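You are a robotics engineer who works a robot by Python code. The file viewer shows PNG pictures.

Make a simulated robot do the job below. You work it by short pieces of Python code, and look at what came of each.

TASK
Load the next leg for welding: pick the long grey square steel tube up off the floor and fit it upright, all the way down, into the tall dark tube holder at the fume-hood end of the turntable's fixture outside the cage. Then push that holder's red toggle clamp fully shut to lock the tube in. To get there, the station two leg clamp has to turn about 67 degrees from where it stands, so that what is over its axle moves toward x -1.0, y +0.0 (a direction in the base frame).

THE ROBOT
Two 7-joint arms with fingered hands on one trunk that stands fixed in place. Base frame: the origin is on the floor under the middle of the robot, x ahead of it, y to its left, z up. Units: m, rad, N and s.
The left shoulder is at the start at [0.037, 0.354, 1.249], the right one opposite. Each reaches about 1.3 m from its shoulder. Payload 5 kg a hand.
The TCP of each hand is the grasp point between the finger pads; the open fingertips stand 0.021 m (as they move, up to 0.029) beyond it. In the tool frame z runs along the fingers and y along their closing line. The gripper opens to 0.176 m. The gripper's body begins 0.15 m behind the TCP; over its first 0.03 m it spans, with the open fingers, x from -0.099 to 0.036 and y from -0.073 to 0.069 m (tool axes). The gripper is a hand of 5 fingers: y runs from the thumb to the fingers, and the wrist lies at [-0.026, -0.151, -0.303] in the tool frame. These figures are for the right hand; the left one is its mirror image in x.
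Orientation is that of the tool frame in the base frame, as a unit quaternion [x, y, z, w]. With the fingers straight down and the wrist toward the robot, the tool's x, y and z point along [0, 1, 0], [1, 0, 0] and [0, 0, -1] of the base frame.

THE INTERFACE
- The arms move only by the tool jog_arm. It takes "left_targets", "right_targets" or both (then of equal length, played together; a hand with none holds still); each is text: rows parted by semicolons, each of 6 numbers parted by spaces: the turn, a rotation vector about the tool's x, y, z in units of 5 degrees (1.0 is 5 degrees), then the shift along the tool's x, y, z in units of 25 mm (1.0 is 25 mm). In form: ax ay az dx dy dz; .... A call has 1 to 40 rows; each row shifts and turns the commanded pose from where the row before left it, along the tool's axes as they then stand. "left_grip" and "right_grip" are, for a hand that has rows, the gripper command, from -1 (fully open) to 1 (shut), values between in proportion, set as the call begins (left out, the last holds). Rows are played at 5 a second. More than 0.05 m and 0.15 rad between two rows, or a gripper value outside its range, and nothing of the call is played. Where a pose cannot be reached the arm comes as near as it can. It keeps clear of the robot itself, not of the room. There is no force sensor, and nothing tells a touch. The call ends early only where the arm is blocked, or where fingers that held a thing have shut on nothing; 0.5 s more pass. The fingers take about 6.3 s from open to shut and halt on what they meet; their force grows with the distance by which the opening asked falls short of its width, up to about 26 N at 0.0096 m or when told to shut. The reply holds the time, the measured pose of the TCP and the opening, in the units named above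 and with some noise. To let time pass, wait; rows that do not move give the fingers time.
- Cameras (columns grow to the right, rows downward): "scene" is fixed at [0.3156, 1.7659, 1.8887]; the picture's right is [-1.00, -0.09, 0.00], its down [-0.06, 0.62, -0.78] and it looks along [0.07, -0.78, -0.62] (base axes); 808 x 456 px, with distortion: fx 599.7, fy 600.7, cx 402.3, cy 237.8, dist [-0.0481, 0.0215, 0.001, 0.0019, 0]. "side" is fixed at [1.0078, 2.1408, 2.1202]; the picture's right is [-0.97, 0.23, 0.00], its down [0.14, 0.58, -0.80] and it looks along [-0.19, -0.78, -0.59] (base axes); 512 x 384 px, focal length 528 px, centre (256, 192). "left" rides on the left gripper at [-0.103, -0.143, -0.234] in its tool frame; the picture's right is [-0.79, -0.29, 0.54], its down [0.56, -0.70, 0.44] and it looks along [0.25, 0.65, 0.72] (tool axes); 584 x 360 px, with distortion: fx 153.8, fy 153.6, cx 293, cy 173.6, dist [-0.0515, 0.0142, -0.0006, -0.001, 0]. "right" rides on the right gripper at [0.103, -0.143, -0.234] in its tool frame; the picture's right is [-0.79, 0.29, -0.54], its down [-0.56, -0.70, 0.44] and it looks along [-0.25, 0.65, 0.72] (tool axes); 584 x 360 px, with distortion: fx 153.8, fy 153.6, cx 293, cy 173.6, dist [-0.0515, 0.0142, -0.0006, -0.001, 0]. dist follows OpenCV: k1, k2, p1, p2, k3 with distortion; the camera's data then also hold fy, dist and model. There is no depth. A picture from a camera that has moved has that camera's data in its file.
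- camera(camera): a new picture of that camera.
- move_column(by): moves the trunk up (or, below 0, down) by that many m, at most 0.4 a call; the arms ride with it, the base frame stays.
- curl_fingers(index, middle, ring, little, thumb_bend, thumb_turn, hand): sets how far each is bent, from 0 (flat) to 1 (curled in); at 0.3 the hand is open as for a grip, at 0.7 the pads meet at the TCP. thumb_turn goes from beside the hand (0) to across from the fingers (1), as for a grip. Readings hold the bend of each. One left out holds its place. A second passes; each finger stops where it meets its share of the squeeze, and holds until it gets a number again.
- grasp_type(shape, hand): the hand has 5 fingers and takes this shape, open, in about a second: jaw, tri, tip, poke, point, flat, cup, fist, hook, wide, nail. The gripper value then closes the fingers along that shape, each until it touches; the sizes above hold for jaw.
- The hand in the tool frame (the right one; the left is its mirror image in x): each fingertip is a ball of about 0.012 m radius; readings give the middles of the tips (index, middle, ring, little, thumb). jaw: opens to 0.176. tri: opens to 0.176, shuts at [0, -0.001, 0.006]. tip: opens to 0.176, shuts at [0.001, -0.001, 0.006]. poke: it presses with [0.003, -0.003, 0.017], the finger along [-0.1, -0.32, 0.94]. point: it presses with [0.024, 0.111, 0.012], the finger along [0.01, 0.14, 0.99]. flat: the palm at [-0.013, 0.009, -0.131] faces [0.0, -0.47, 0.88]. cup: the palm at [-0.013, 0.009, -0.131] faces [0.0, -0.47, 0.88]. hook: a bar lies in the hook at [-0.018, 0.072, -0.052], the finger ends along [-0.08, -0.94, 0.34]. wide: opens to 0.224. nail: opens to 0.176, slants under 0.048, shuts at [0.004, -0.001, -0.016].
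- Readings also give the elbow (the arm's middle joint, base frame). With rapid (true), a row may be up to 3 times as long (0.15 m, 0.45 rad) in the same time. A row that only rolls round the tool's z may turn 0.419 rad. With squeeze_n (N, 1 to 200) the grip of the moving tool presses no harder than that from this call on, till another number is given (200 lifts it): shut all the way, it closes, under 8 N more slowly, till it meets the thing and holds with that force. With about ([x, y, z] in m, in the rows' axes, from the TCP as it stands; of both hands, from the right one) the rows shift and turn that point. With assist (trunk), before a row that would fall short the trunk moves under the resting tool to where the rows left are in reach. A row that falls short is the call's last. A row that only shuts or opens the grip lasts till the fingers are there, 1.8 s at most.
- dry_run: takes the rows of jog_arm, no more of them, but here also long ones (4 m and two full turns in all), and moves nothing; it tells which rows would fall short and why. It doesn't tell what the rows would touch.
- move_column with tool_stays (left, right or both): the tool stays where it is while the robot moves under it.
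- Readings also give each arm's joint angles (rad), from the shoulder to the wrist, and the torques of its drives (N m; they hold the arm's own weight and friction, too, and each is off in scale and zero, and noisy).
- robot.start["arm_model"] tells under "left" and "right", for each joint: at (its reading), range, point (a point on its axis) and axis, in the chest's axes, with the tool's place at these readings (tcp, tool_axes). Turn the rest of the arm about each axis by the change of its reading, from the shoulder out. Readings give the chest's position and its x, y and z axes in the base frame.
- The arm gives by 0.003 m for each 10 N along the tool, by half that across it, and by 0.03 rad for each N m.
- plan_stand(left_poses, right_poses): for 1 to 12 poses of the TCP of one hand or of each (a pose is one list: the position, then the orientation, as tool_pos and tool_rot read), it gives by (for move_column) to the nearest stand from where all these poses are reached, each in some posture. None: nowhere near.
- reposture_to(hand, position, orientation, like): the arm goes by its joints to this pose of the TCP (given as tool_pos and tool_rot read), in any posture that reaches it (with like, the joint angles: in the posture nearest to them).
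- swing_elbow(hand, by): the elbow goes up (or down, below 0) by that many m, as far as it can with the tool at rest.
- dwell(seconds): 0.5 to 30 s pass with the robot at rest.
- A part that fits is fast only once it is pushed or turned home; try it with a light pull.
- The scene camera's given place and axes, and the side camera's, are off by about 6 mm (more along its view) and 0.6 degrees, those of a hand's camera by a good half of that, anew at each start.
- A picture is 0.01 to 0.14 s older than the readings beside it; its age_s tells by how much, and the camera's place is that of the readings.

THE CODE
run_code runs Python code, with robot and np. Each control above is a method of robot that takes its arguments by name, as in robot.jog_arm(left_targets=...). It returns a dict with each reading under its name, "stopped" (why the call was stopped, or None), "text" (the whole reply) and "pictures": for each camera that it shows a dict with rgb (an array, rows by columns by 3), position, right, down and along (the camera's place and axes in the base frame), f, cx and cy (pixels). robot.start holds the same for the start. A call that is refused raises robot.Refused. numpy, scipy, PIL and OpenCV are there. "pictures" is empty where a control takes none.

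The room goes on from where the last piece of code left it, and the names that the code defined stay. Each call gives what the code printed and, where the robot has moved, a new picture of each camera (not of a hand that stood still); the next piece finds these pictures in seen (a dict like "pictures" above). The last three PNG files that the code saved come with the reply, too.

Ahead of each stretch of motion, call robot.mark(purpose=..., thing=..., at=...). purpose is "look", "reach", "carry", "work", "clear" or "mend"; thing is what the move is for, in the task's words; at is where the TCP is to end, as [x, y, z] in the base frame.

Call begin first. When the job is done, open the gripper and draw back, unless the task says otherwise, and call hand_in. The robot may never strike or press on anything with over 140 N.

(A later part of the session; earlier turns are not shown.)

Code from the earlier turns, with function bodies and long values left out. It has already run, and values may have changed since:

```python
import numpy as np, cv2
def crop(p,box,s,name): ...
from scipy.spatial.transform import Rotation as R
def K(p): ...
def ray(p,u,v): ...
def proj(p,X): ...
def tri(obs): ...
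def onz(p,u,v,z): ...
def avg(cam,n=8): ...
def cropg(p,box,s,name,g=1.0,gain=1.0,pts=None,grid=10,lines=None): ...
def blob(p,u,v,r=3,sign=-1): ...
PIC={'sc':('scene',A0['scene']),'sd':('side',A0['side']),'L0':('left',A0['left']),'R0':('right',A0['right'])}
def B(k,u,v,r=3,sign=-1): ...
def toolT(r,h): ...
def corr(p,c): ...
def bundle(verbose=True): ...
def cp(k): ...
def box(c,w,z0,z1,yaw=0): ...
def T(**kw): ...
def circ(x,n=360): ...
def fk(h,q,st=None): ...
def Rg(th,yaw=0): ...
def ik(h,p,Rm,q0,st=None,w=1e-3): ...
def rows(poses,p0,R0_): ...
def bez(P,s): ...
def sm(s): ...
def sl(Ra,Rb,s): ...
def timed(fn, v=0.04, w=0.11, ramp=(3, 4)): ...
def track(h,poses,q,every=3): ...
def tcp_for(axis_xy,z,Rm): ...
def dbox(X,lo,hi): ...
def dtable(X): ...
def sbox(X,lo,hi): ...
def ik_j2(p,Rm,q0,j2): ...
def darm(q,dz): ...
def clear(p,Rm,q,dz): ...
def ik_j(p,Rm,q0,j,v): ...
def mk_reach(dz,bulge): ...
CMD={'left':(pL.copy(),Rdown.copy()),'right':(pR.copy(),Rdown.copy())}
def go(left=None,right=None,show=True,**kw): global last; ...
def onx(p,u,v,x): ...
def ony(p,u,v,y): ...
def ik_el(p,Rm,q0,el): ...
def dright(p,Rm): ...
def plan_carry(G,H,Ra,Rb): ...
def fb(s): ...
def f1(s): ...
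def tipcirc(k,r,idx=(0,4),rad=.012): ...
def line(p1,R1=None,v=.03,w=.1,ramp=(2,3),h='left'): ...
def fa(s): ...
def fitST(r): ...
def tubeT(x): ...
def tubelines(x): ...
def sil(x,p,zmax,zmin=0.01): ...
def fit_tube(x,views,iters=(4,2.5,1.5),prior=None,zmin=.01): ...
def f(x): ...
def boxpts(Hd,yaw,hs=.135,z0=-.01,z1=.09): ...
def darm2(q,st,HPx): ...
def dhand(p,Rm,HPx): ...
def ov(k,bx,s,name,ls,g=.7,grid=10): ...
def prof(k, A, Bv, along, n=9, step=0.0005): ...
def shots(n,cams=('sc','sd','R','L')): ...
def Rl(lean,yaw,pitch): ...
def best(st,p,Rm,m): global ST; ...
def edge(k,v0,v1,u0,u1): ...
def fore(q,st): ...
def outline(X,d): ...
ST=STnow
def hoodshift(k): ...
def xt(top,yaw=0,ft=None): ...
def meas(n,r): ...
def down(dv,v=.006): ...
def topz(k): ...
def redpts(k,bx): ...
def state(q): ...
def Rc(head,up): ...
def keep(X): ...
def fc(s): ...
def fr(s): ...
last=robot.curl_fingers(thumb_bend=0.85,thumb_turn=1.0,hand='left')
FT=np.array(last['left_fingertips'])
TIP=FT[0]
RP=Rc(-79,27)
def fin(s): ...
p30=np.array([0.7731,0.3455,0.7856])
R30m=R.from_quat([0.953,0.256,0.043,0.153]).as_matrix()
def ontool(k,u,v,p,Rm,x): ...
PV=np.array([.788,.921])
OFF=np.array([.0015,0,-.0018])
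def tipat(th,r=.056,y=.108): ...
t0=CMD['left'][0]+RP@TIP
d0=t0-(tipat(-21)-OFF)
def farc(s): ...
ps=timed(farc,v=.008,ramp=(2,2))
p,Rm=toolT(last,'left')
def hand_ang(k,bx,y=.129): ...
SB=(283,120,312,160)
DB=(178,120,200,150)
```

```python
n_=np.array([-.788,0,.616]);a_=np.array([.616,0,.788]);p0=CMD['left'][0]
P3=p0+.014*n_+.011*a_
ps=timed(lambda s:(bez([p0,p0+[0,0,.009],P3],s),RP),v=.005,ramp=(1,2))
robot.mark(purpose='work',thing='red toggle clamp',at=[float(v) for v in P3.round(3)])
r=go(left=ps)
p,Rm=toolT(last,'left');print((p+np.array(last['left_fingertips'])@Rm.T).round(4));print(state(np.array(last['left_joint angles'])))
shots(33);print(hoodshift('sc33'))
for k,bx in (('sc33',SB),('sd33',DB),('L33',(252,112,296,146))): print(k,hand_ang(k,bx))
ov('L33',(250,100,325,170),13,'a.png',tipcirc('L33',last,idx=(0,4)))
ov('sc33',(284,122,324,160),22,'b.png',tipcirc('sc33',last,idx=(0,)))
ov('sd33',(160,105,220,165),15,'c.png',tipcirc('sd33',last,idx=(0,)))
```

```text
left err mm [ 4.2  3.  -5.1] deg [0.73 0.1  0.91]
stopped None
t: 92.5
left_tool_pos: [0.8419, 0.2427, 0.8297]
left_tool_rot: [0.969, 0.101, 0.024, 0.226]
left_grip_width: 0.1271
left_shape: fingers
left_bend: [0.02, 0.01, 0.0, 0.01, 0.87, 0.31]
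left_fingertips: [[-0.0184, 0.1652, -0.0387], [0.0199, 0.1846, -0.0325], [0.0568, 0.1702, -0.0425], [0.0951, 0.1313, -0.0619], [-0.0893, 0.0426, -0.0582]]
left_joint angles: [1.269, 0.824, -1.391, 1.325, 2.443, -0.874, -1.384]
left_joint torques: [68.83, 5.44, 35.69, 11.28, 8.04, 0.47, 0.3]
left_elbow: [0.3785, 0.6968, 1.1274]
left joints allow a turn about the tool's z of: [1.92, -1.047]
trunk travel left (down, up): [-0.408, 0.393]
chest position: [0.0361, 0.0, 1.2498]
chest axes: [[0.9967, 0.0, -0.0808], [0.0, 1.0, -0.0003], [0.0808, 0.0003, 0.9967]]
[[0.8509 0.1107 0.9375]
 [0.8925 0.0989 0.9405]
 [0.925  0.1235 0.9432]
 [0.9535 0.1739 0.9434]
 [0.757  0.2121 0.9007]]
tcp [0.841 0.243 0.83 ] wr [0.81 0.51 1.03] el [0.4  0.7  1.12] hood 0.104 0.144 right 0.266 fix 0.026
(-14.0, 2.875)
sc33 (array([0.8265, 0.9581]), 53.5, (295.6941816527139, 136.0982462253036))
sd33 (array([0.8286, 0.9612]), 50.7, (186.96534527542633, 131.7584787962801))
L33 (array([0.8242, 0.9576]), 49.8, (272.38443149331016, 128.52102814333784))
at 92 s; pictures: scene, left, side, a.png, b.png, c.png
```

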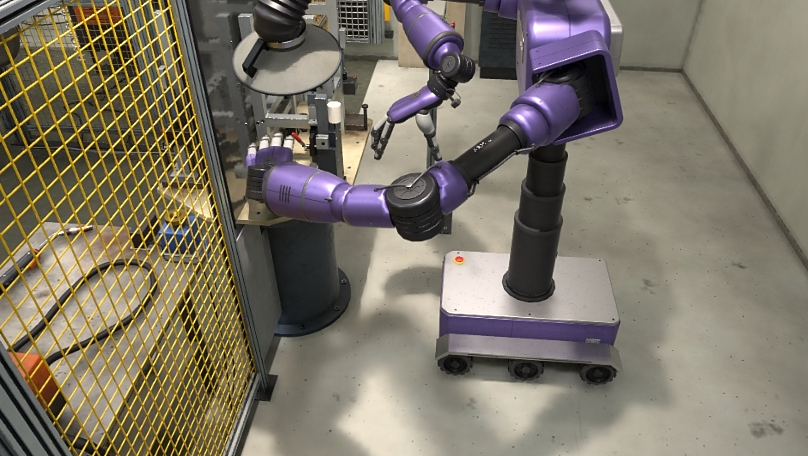

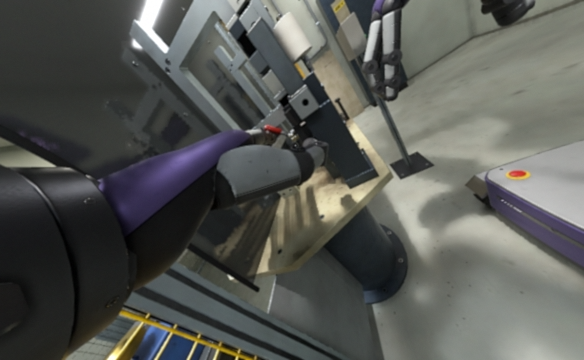

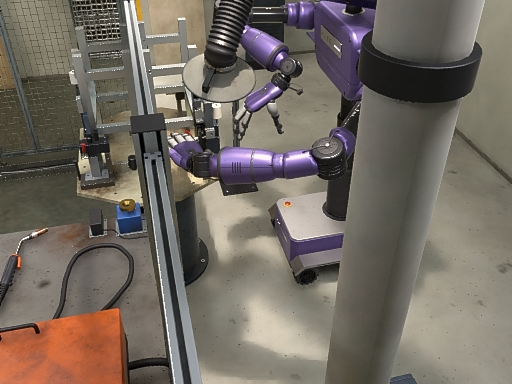

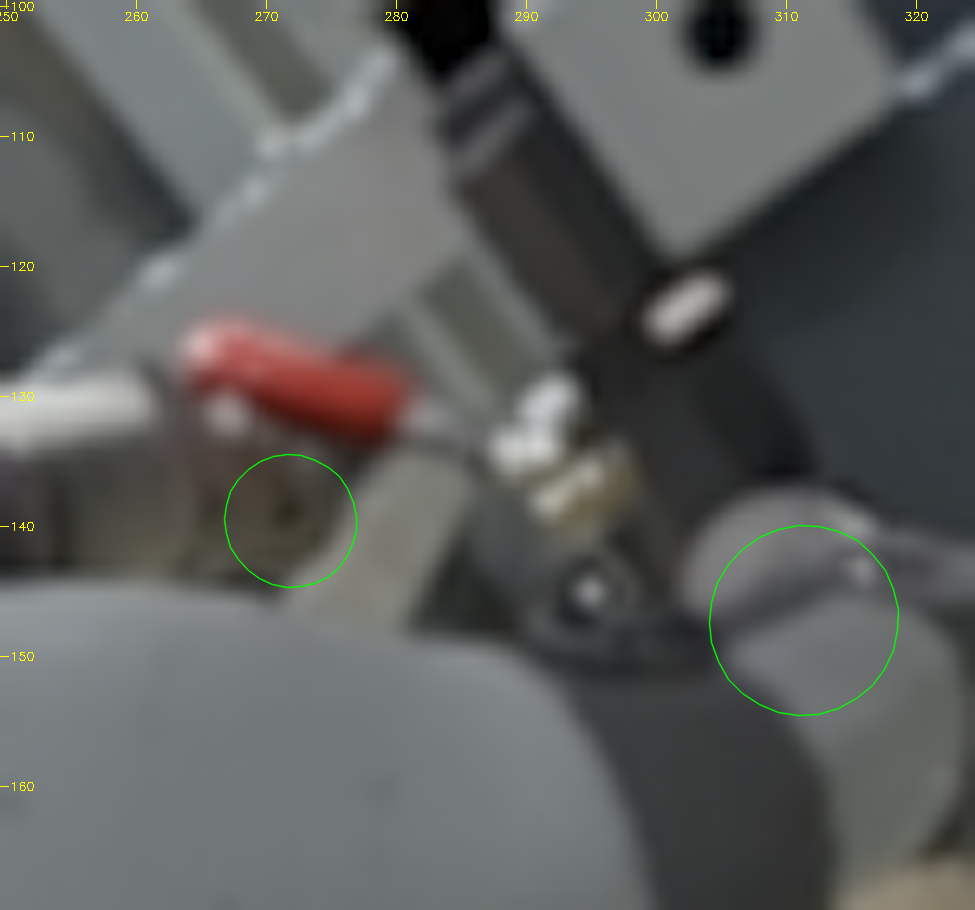

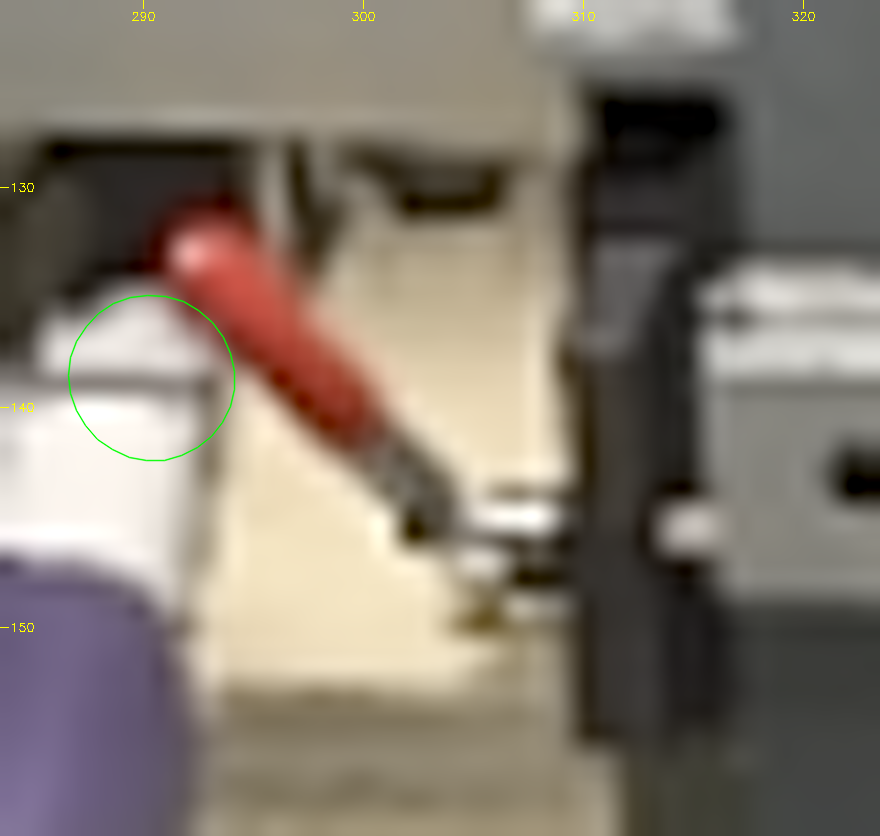

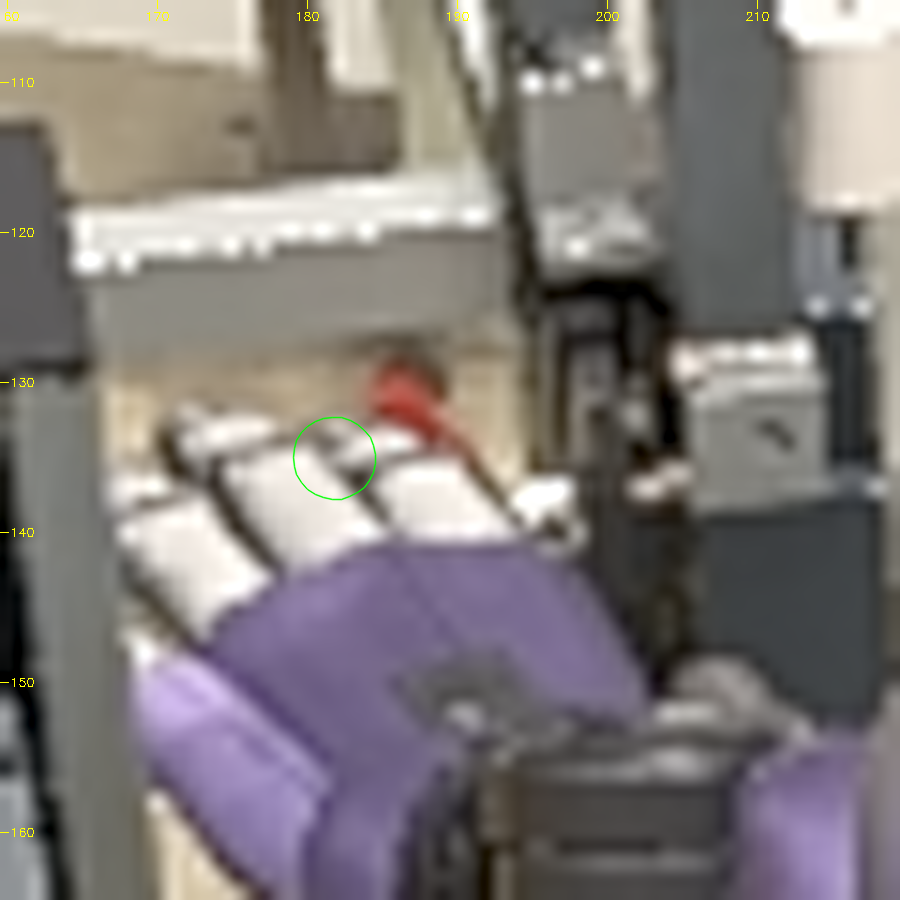

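```python
def hand_ang2(k,bx,y=.1285,th=18,cap=.55):
    a=PIC[k][1]['rgbf'][bx[1]:bx[3],bx[0]:bx[2]].astype(float)
    m=np.clip(a[...,0]-a[...,1]-.45*np.clip(a[...,1]-a[...,2],0,None)-th,0,None);m=np.minimum(m,cap*m.max())
    yy,xx=np.mgrid[bx[1]:bx[3],bx[0]:bx[2]];s=m>.1*m.max();pc=cp(k);w=m[s]
    D=np.array([ray(pc,u,v)[1] for u,v in zip(xx[s],yy[s])]);D/=np.linalg.norm(D,axis=1)[:,None];o=ray(pc,300,100)[0]
    c=w@D/w.sum();d=D-c;ev,V=np.linalg.eigh((d.T*w)@d/w.sum());nrm=np.cross(c,V[:,2]);v=np.cross(nrm,[0,1,0]);v*=np.sign(v[0]+v[2])
    return (o+c*(y-o[1])/c[1]).round(4),round(float(np.degrees(np.arctan2(v[2],v[0]))),1)
for cap in (.3,.55,1):
  print(cap)
  for k,bx in (('sc24',SB),('sc30',SB),('sd24',DB),('sd30',DB),('L27',(258,100,282,124)),('L29',(260,100,284,124)),('L30',(260,100,284,124)),('sc32',SB),('sd32',DB),('L32',(252,112,284,136)),('sc33',SB),('L33',(258,118,288,137))): print('  ',k,hand_ang2(k,bx,cap=cap))
cropg(cp('sd24'),(66,120,126,180),15,'a.png',g=.7)
```

```text
0.3
   sc24 (array([0.841 , 0.1285, 0.9068]), -16.9)
   sc30 (array([0.841 , 0.1285, 0.9069]), -17.0)
   sd24 (array([0.8397, 0.1285, 0.9059]), -18.5)
   sd30 (array([0.8397, 0.1285, 0.9058]), -18.8)
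   L27 (array([0.839 , 0.1285, 0.909 ]), -17.3)
   L29 (array([0.8397, 0.1285, 0.9083]), -16.2)
   L30 (array([0.8396, 0.1285, 0.9091]), -16.8)
   sc32 (array([0.8268, 0.1285, 0.9571]), 51.2)
   sd32 (array([0.8268, 0.1285, 0.958 ]), 51.6)
   L32 (array([0.826 , 0.1285, 0.958 ]), 50.0)
   sc33 (array([0.8264, 0.1285, 0.9575]), 52.1)
   L33 (array([0.8244, 0.1285, 0.9575]), 50.1)
0.55
   sc24 (array([0.8411, 0.1285, 0.9068]), -16.7)
   sc30 (array([0.8411, 0.1285, 0.9069]), -17.1)
   sd24 (array([0.8396, 0.1285, 0.906 ]), -18.2)
   sd30 (array([0.8397, 0.1285, 0.9058]), -19.0)
   L27 (array([0.8391, 0.1285, 0.9091]), -17.2)
   L29 (array([0.8397, 0.1285, 0.9084]), -16.2)
   L30 (array([0.8396, 0.1285, 0.9091]), -16.7)
   sc32 (array([0.8269, 0.1285, 0.9575]), 51.6)
   sd32 (array([0.8272, 0.1285, 0.9585]), 52.2)
   L32 (array([0.8259, 0.1285, 0.9581]), 50.0)
   sc33 (array([0.8267, 0.1285, 0.9579]), 52.1)
   L33 (array([0.8244, 0.1285, 0.9575]), 50.4)
1
   sc24 (array([0.8411, 0.1285, 0.9068]), -16.8)
   sc30 (array([0.8411, 0.1285, 0.9069]), -17.1)
   sd24 (array([0.8397, 0.1285, 0.9058]), -18.5)
   sd30 (array([0.8397, 0.1285, 0.9057]), -18.1)
   L27 (array([0.8391, 0.1285, 0.9091]), -16.9)
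   L29 (array([0.8396, 0.1285, 0.9084]), -15.8)
   L30 (array([0.8395, 0.1285, 0.9091]), -16.4)
   sc32 (array([0.8274, 0.1285, 0.9582]), 51.0)
   sd32 (array([0.8277, 0.1285, 0.9592]), 51.9)
   L32 (array([0.8258, 0.1285, 0.9582]), 49.8)
   sc33 (array([0.8271, 0.1285, 0.9586]), 51.5)
   L33 (array([0.8243, 0.1285, 0.9576]), 50.4)
at 92 s; pictures: a.png
```

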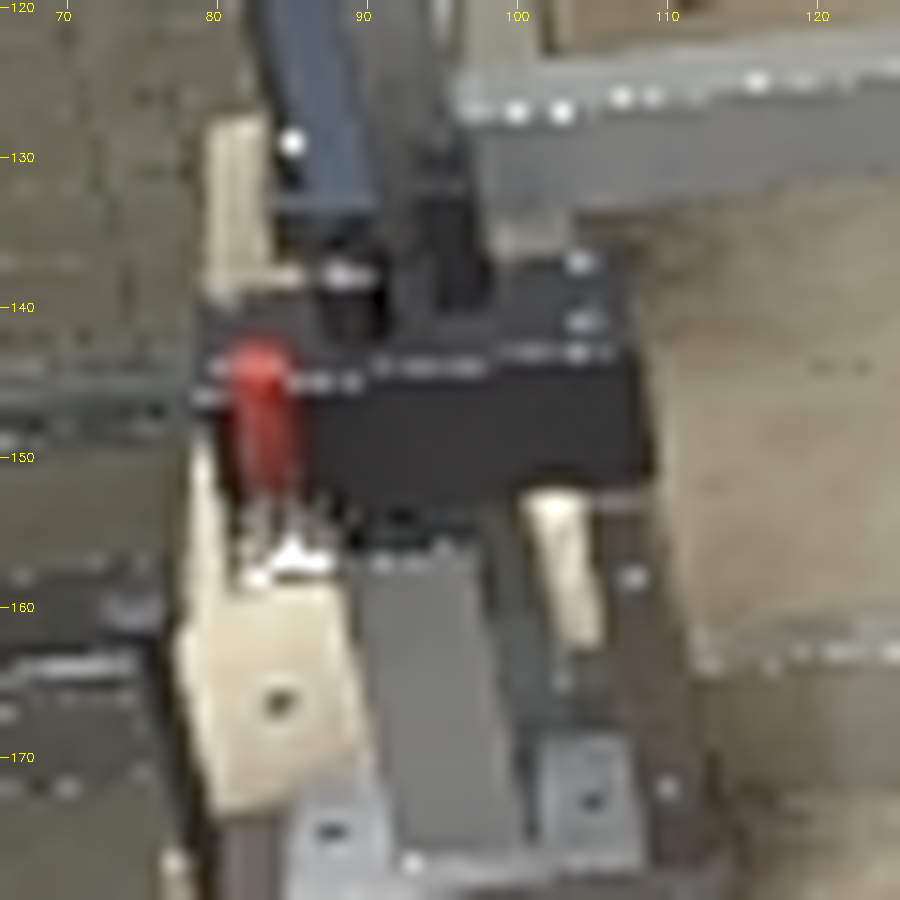

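```python
p0,R0=CMD['left'];t0=p0+R0@TIP;RE=Rc(-58,24);tE=np.array([.745,.30,.915])
def fout(s):
    Rm=sl(R0,RE,sm((s-.15)/.85));return bez([t0,t0+[.006,.025,-.022],t0+[-.02,.14,-.03],tE],s)-Rm@TIP,Rm
ps=timed(fout,v=.025,w=.07,ramp=(4,3));q=np.array(last['left_joint angles']);ok=True
for p,Rm in ps:
    q,e=ik('left',p,Rm,q,ST);W=p+FT@Rm.T;print(q.round(2),state(q)[:82],W[0].round(3),W[4].round(3),W[3].round(3));ok&=keep(fore(q,ST)).min()>.08
d=robot.dry_run(left_targets=rows(ps,*CMD['left']))['text'];print(d)
if ok and d.startswith('every row'):
    robot.mark(purpose='clear',thing='red toggle clamp',at=[float(v) for v in ps[-1][0].round(3)])
    r=go(left=ps,left_grip=-1)
    p,Rm=toolT(last,'left');print((p+np.array(last['left_fingertips'])@Rm.T).round(4));print(state(np.array(last['left_joint angles'])))
    shots(34);print(hoodshift('sc34'),topz('sc34'))
    for k,bx in (('sc34',SB),('sd34',DB)): print(k,hand_ang2(k,bx))
    cropg(cp('L34'),(200,0,380,190),5,'a.png',g=.7)
    cropg(cp('sc34'),(250,70,400,220),6,'b.png')
    cropg(cp('sd34'),(160,85,250,175),10,'c.png')
```

```text
[ 1.26  0.82 -1.38  1.32  2.46 -0.89 -1.41] tcp [0.838 0.244 0.832] wr [0.81 0.52 1.03] el [0.39 0.7  1.12] hood 0.106 0.145 r [0.844 0.112 0.947] [0.769 0.192 0.944] [0.949 0.174 0.947]
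[ 1.25  0.83 -1.38  1.31  2.46 -0.9  -1.42] tcp [0.838 0.252 0.828] wr [0.81 0.52 1.03] el [0.39 0.7  1.11] hood 0.109 0.147 r [0.844 0.12  0.942] [0.769 0.2   0.94 ] [0.949 0.183 0.942]
[ 1.25  0.84 -1.37  1.3   2.47 -0.91 -1.44] tcp [0.837 0.265 0.823] wr [0.81 0.54 1.02] el [0.39 0.7  1.11] hood 0.113 0.148 r [0.843 0.134 0.938] [0.768 0.213 0.935] [0.947 0.197 0.938]
[ 1.23  0.88 -1.37  1.33  2.47 -0.89 -1.43] tcp [0.83  0.283 0.819] wr [0.8  0.55 1.02] el [0.37 0.72 1.11] hood 0.115 0.148 r [0.839 0.151 0.933] [0.762 0.228 0.931] [0.942 0.216 0.933]
[ 1.22  0.94 -1.37  1.39  2.47 -0.84 -1.41] tcp [0.818 0.303 0.816] wr [0.77 0.57 1.02] el [0.35 0.74 1.12] hood 0.114 0.150 r [0.834 0.171 0.929] [0.753 0.245 0.928] [0.934 0.241 0.93 ]
[ 1.2   1.   -1.38  1.46  2.46 -0.78 -1.39] tcp [0.804 0.322 0.814] wr [0.75 0.59 1.02] el [0.33 0.75 1.12] hood 0.112 0.150 r [0.827 0.191 0.926] [0.743 0.26  0.926] [0.923 0.266 0.927]
[ 1.19  1.06 -1.39  1.54  2.45 -0.72 -1.36] tcp [0.789 0.341 0.812] wr [0.72 0.6  1.02] el [0.3  0.77 1.13] hood 0.112 0.149 r [0.819 0.209 0.924] [0.731 0.275 0.924] [0.911 0.29  0.925]
[ 1.18  1.12 -1.4   1.6   2.45 -0.66 -1.33] tcp [0.772 0.358 0.811] wr [0.69 0.61 1.02] el [0.28 0.79 1.14] hood 0.112 0.149 r [0.809 0.228 0.922] [0.719 0.289 0.922] [0.897 0.312 0.923]
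[ 1.17  1.18 -1.41  1.67  2.44 -0.61 -1.31] tcp [0.755 0.375 0.81 ] wr [0.66 0.62 1.02] el [0.25 0.8  1.15] hood 0.114 0.148 r [0.798 0.245 0.92 ] [0.705 0.302 0.921] [0.882 0.334 0.921]
[ 1.15  1.24 -1.41  1.73  2.43 -0.56 -1.29] tcp [0.737 0.39  0.81 ] wr [0.63 0.63 1.02] el [0.23 0.81 1.16] hood 0.117 0.147 r [0.786 0.262 0.918] [0.69  0.315 0.92 ] [0.866 0.354 0.92 ]
[ 1.14  1.29 -1.42  1.78  2.44 -0.52 -1.29] tcp [0.719 0.405 0.809] wr [0.61 0.64 1.02] el [0.21 0.82 1.17] hood 0.120 0.147 r [0.771 0.278 0.917] [0.674 0.328 0.919] [0.849 0.373 0.919]
[ 1.12  1.33 -1.42  1.81  2.45 -0.51 -1.31] tcp [0.704 0.416 0.808] wr [0.59 0.65 1.02] el [0.19 0.83 1.17] hood 0.124 0.147 r [0.759 0.29  0.916] [0.661 0.338 0.918] [0.835 0.385 0.918]
[ 1.11  1.35 -1.41  1.82  2.47 -0.5  -1.32] tcp [0.694 0.423 0.808] wr [0.58 0.66 1.02] el [0.18 0.83 1.18] hood 0.127 0.147 r [0.75  0.297 0.915] [0.652 0.344 0.918] [0.825 0.393 0.918]
[ 1.1   1.36 -1.41  1.83  2.48 -0.5  -1.33] tcp [0.69  0.426 0.807] wr [0.57 0.66 1.02] el [0.18 0.84 1.18] hood 0.129 0.148 r [0.745 0.3   0.915] [0.647 0.348 0.917] [0.82  0.396 0.917]
every row is in reach
left fingertips at the last pose, as now bent (base frame): [[0.748, 0.303, 0.909], [0.79, 0.306, 0.911], [0.813, 0.34, 0.914], [0.822, 0.398, 0.916], [0.624, 0.366, 0.876]]
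left err mm [ 1.5  2.5 -1.8] deg [ 0.05 -0.33  0.49]
stopped None
t: 95.7
left_tool_pos: [0.691, 0.4284, 0.8055]
left_tool_rot: [0.939, 0.273, 0.061, 0.2]
left_grip_width: 0.0001
left_shape: flat
left_bend: [0.0, 0.0, 0.0, 0.0, 0.7, 0.0]
left_fingertips: [[-0.0196, 0.1688, -0.0426], [0.0192, 0.1849, -0.0338], [0.0568, 0.1702, -0.0425], [0.0959, 0.1319, -0.0643], [-0.0715, 0.0989, -0.0823]]
left_joint angles: [1.094, 1.363, -1.405, 1.833, 2.48, -0.492, -1.342]
left_joint torques: [42.16, 21.02, 33.8, 6.35, 4.1, 1.95, -0.23]
left_elbow: [0.1578, 0.8361, 1.1819]
left joints allow a turn about the tool's z of: [2.618, -0.349]
trunk travel left (down, up): [-0.408, 0.393]
chest position: [0.0353, -0.0001, 1.249]
chest axes: [[0.9967, 0.0, -0.0808], [0.0, 1.0, -0.0001], [0.0808, 0.0001, 0.9967]]
[[0.7474 0.3023 0.9133]
 [0.7899 0.3077 0.9121]
 [0.8125 0.3422 0.9142]
 [0.8219 0.4002 0.9186]
 [0.6606 0.3419 0.9207]]
tcp [0.69  0.426 0.805] wr [0.57 0.66 1.02] el [0.17 0.84 1.18] hood 0.131 0.150 right 0.321 fix 0.143
(-14.0, 2.875) [(1.0972, 28.7), (1.1012, 160.0), (1.1052, 83.2), (1.1178, 43.5), (1.1364, 27.5), (1.1445, 53.6)]
sc34 (array([0.8267, 0.1285, 0.9572]), 52.0)
sd34 (array([0.8265, 0.1285, 0.9575]), 51.9)
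at 96 s; pictures: scene, left, side, a.png, b.png, c.png
```

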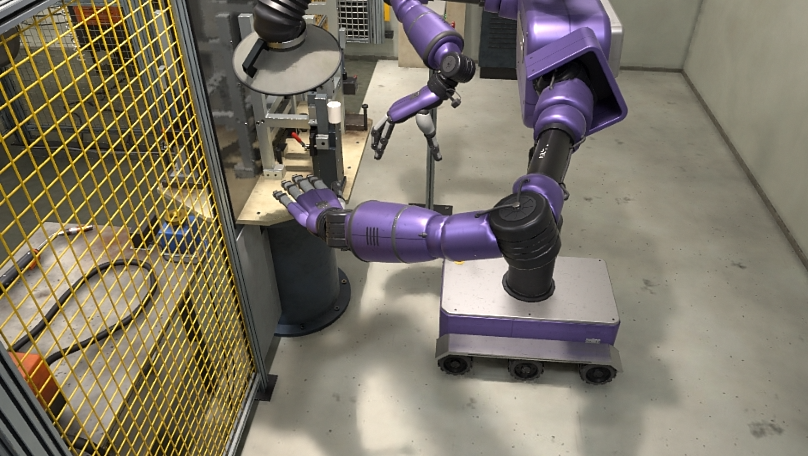

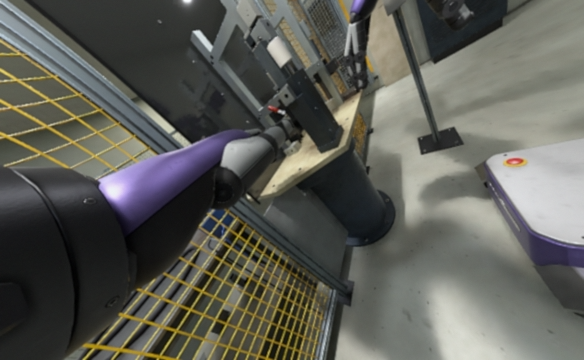

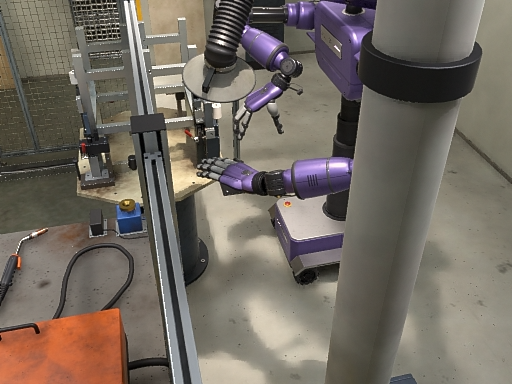

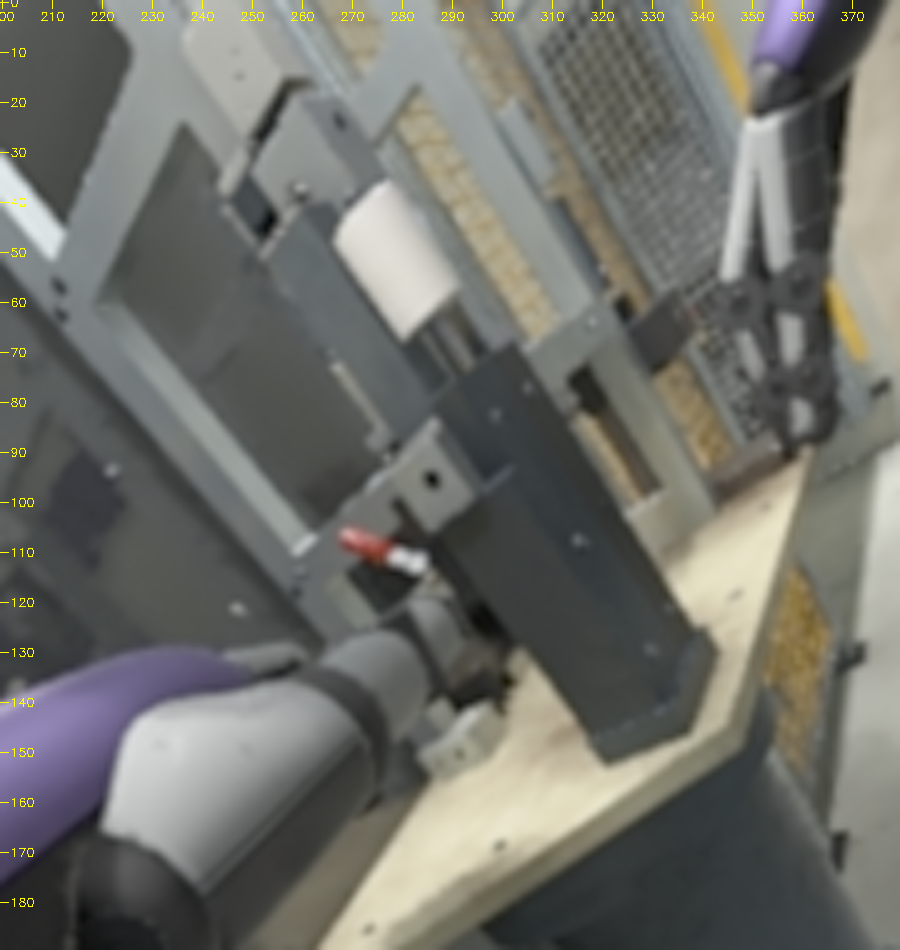

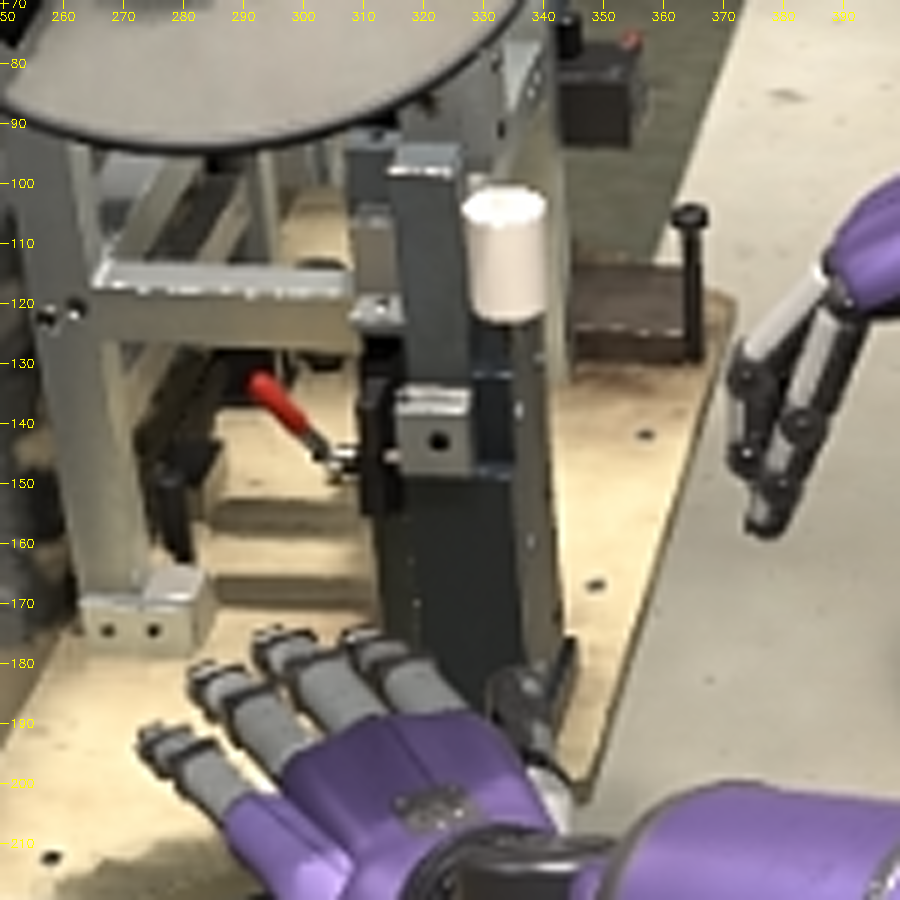

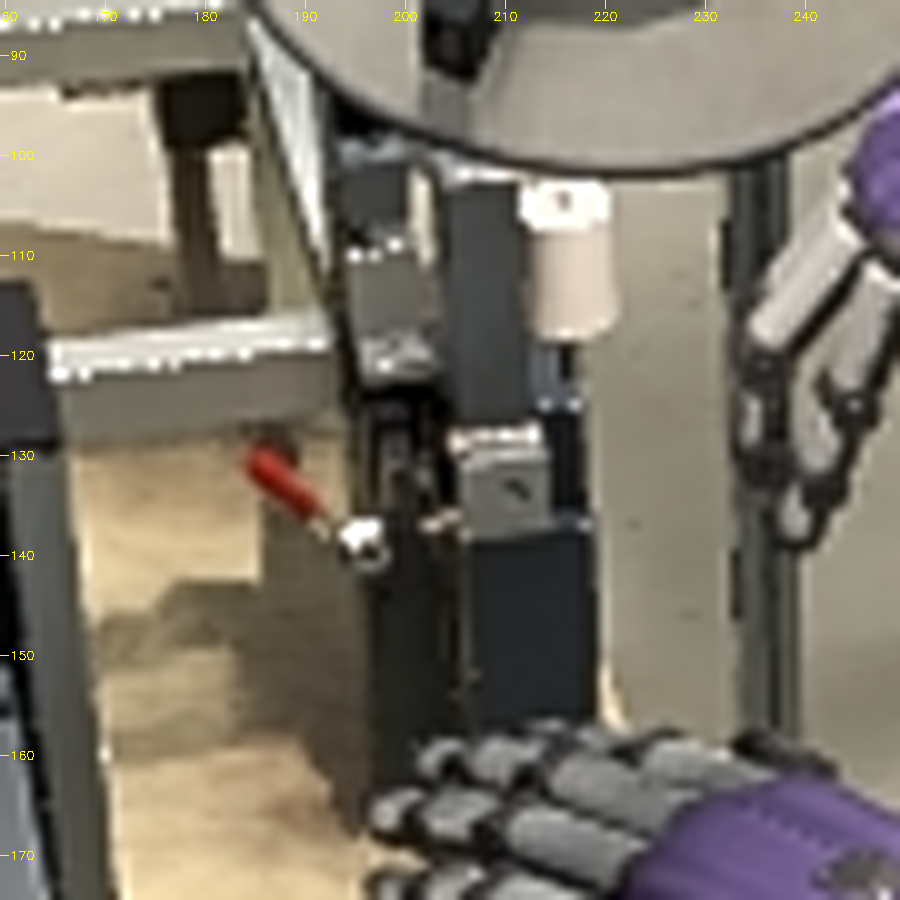

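```python
from PIL import Image
for nm,k,fn in (('scene','sc34','a.png'),('side','sd34','b.png')):
    a=np.array(robot.start['pictures'][nm]['rgb']).astype(float);b=PIC[k][1]['rgbf'].astype(float)
    d=np.clip(np.abs(a-b*np.median(a)/np.median(b))*3,0,255)
    im=np.vstack([a,np.clip(b,0,255),d]) if nm=='scene' else np.hstack([a,np.clip(b,0,255),d])
    Image.fromarray(im.astype(np.uint8)).save(fn)
```

```text
at 96 s; pictures: a.png, b.png
```

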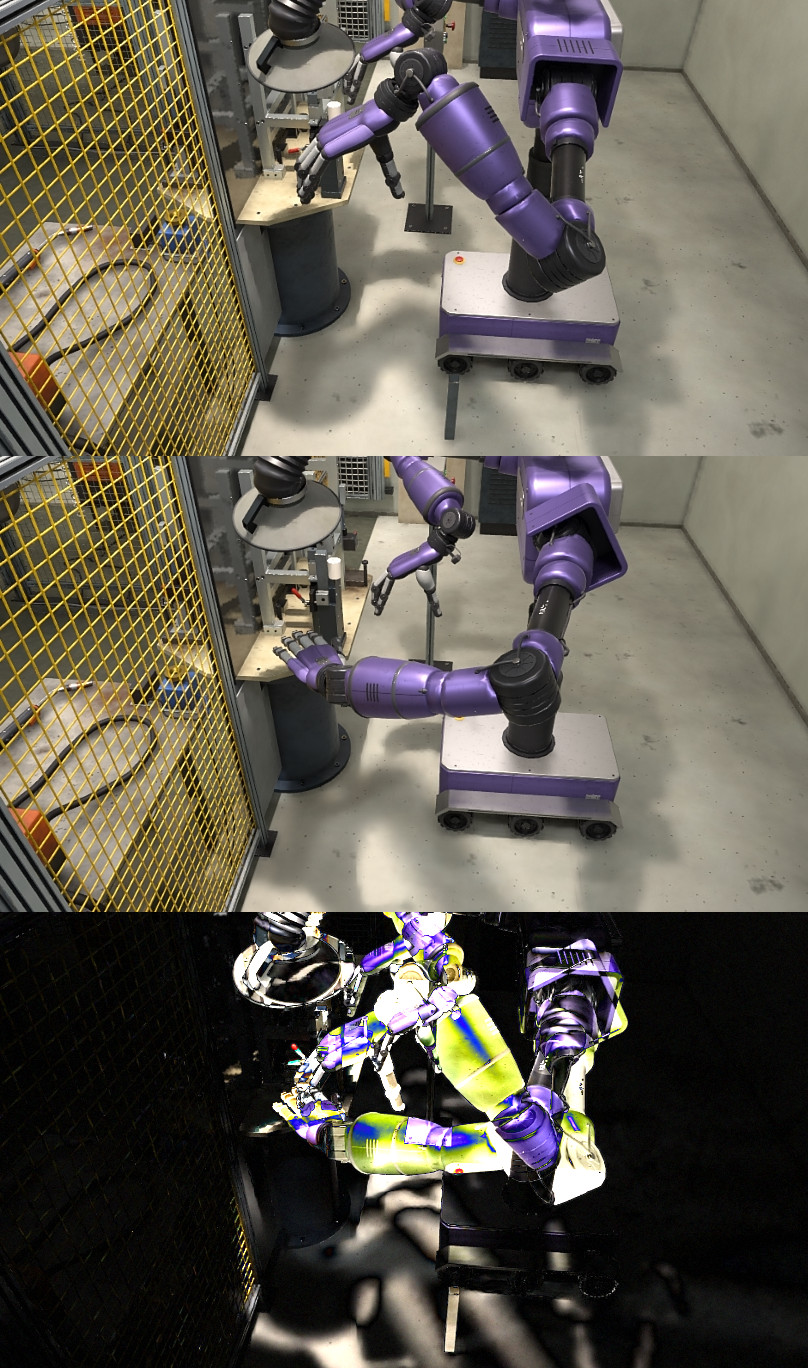

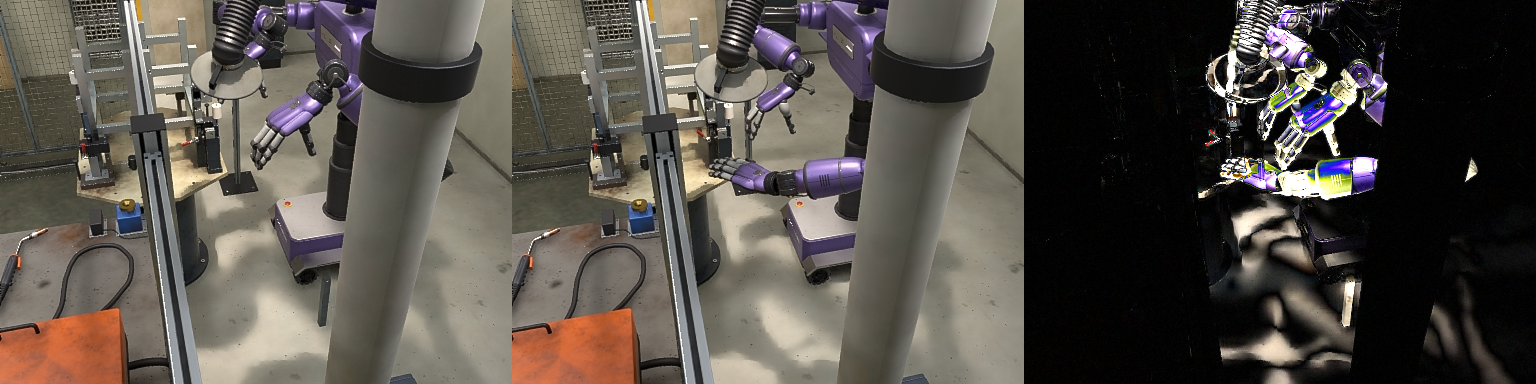

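Request:
hand_in()

```text
Handed in.
```

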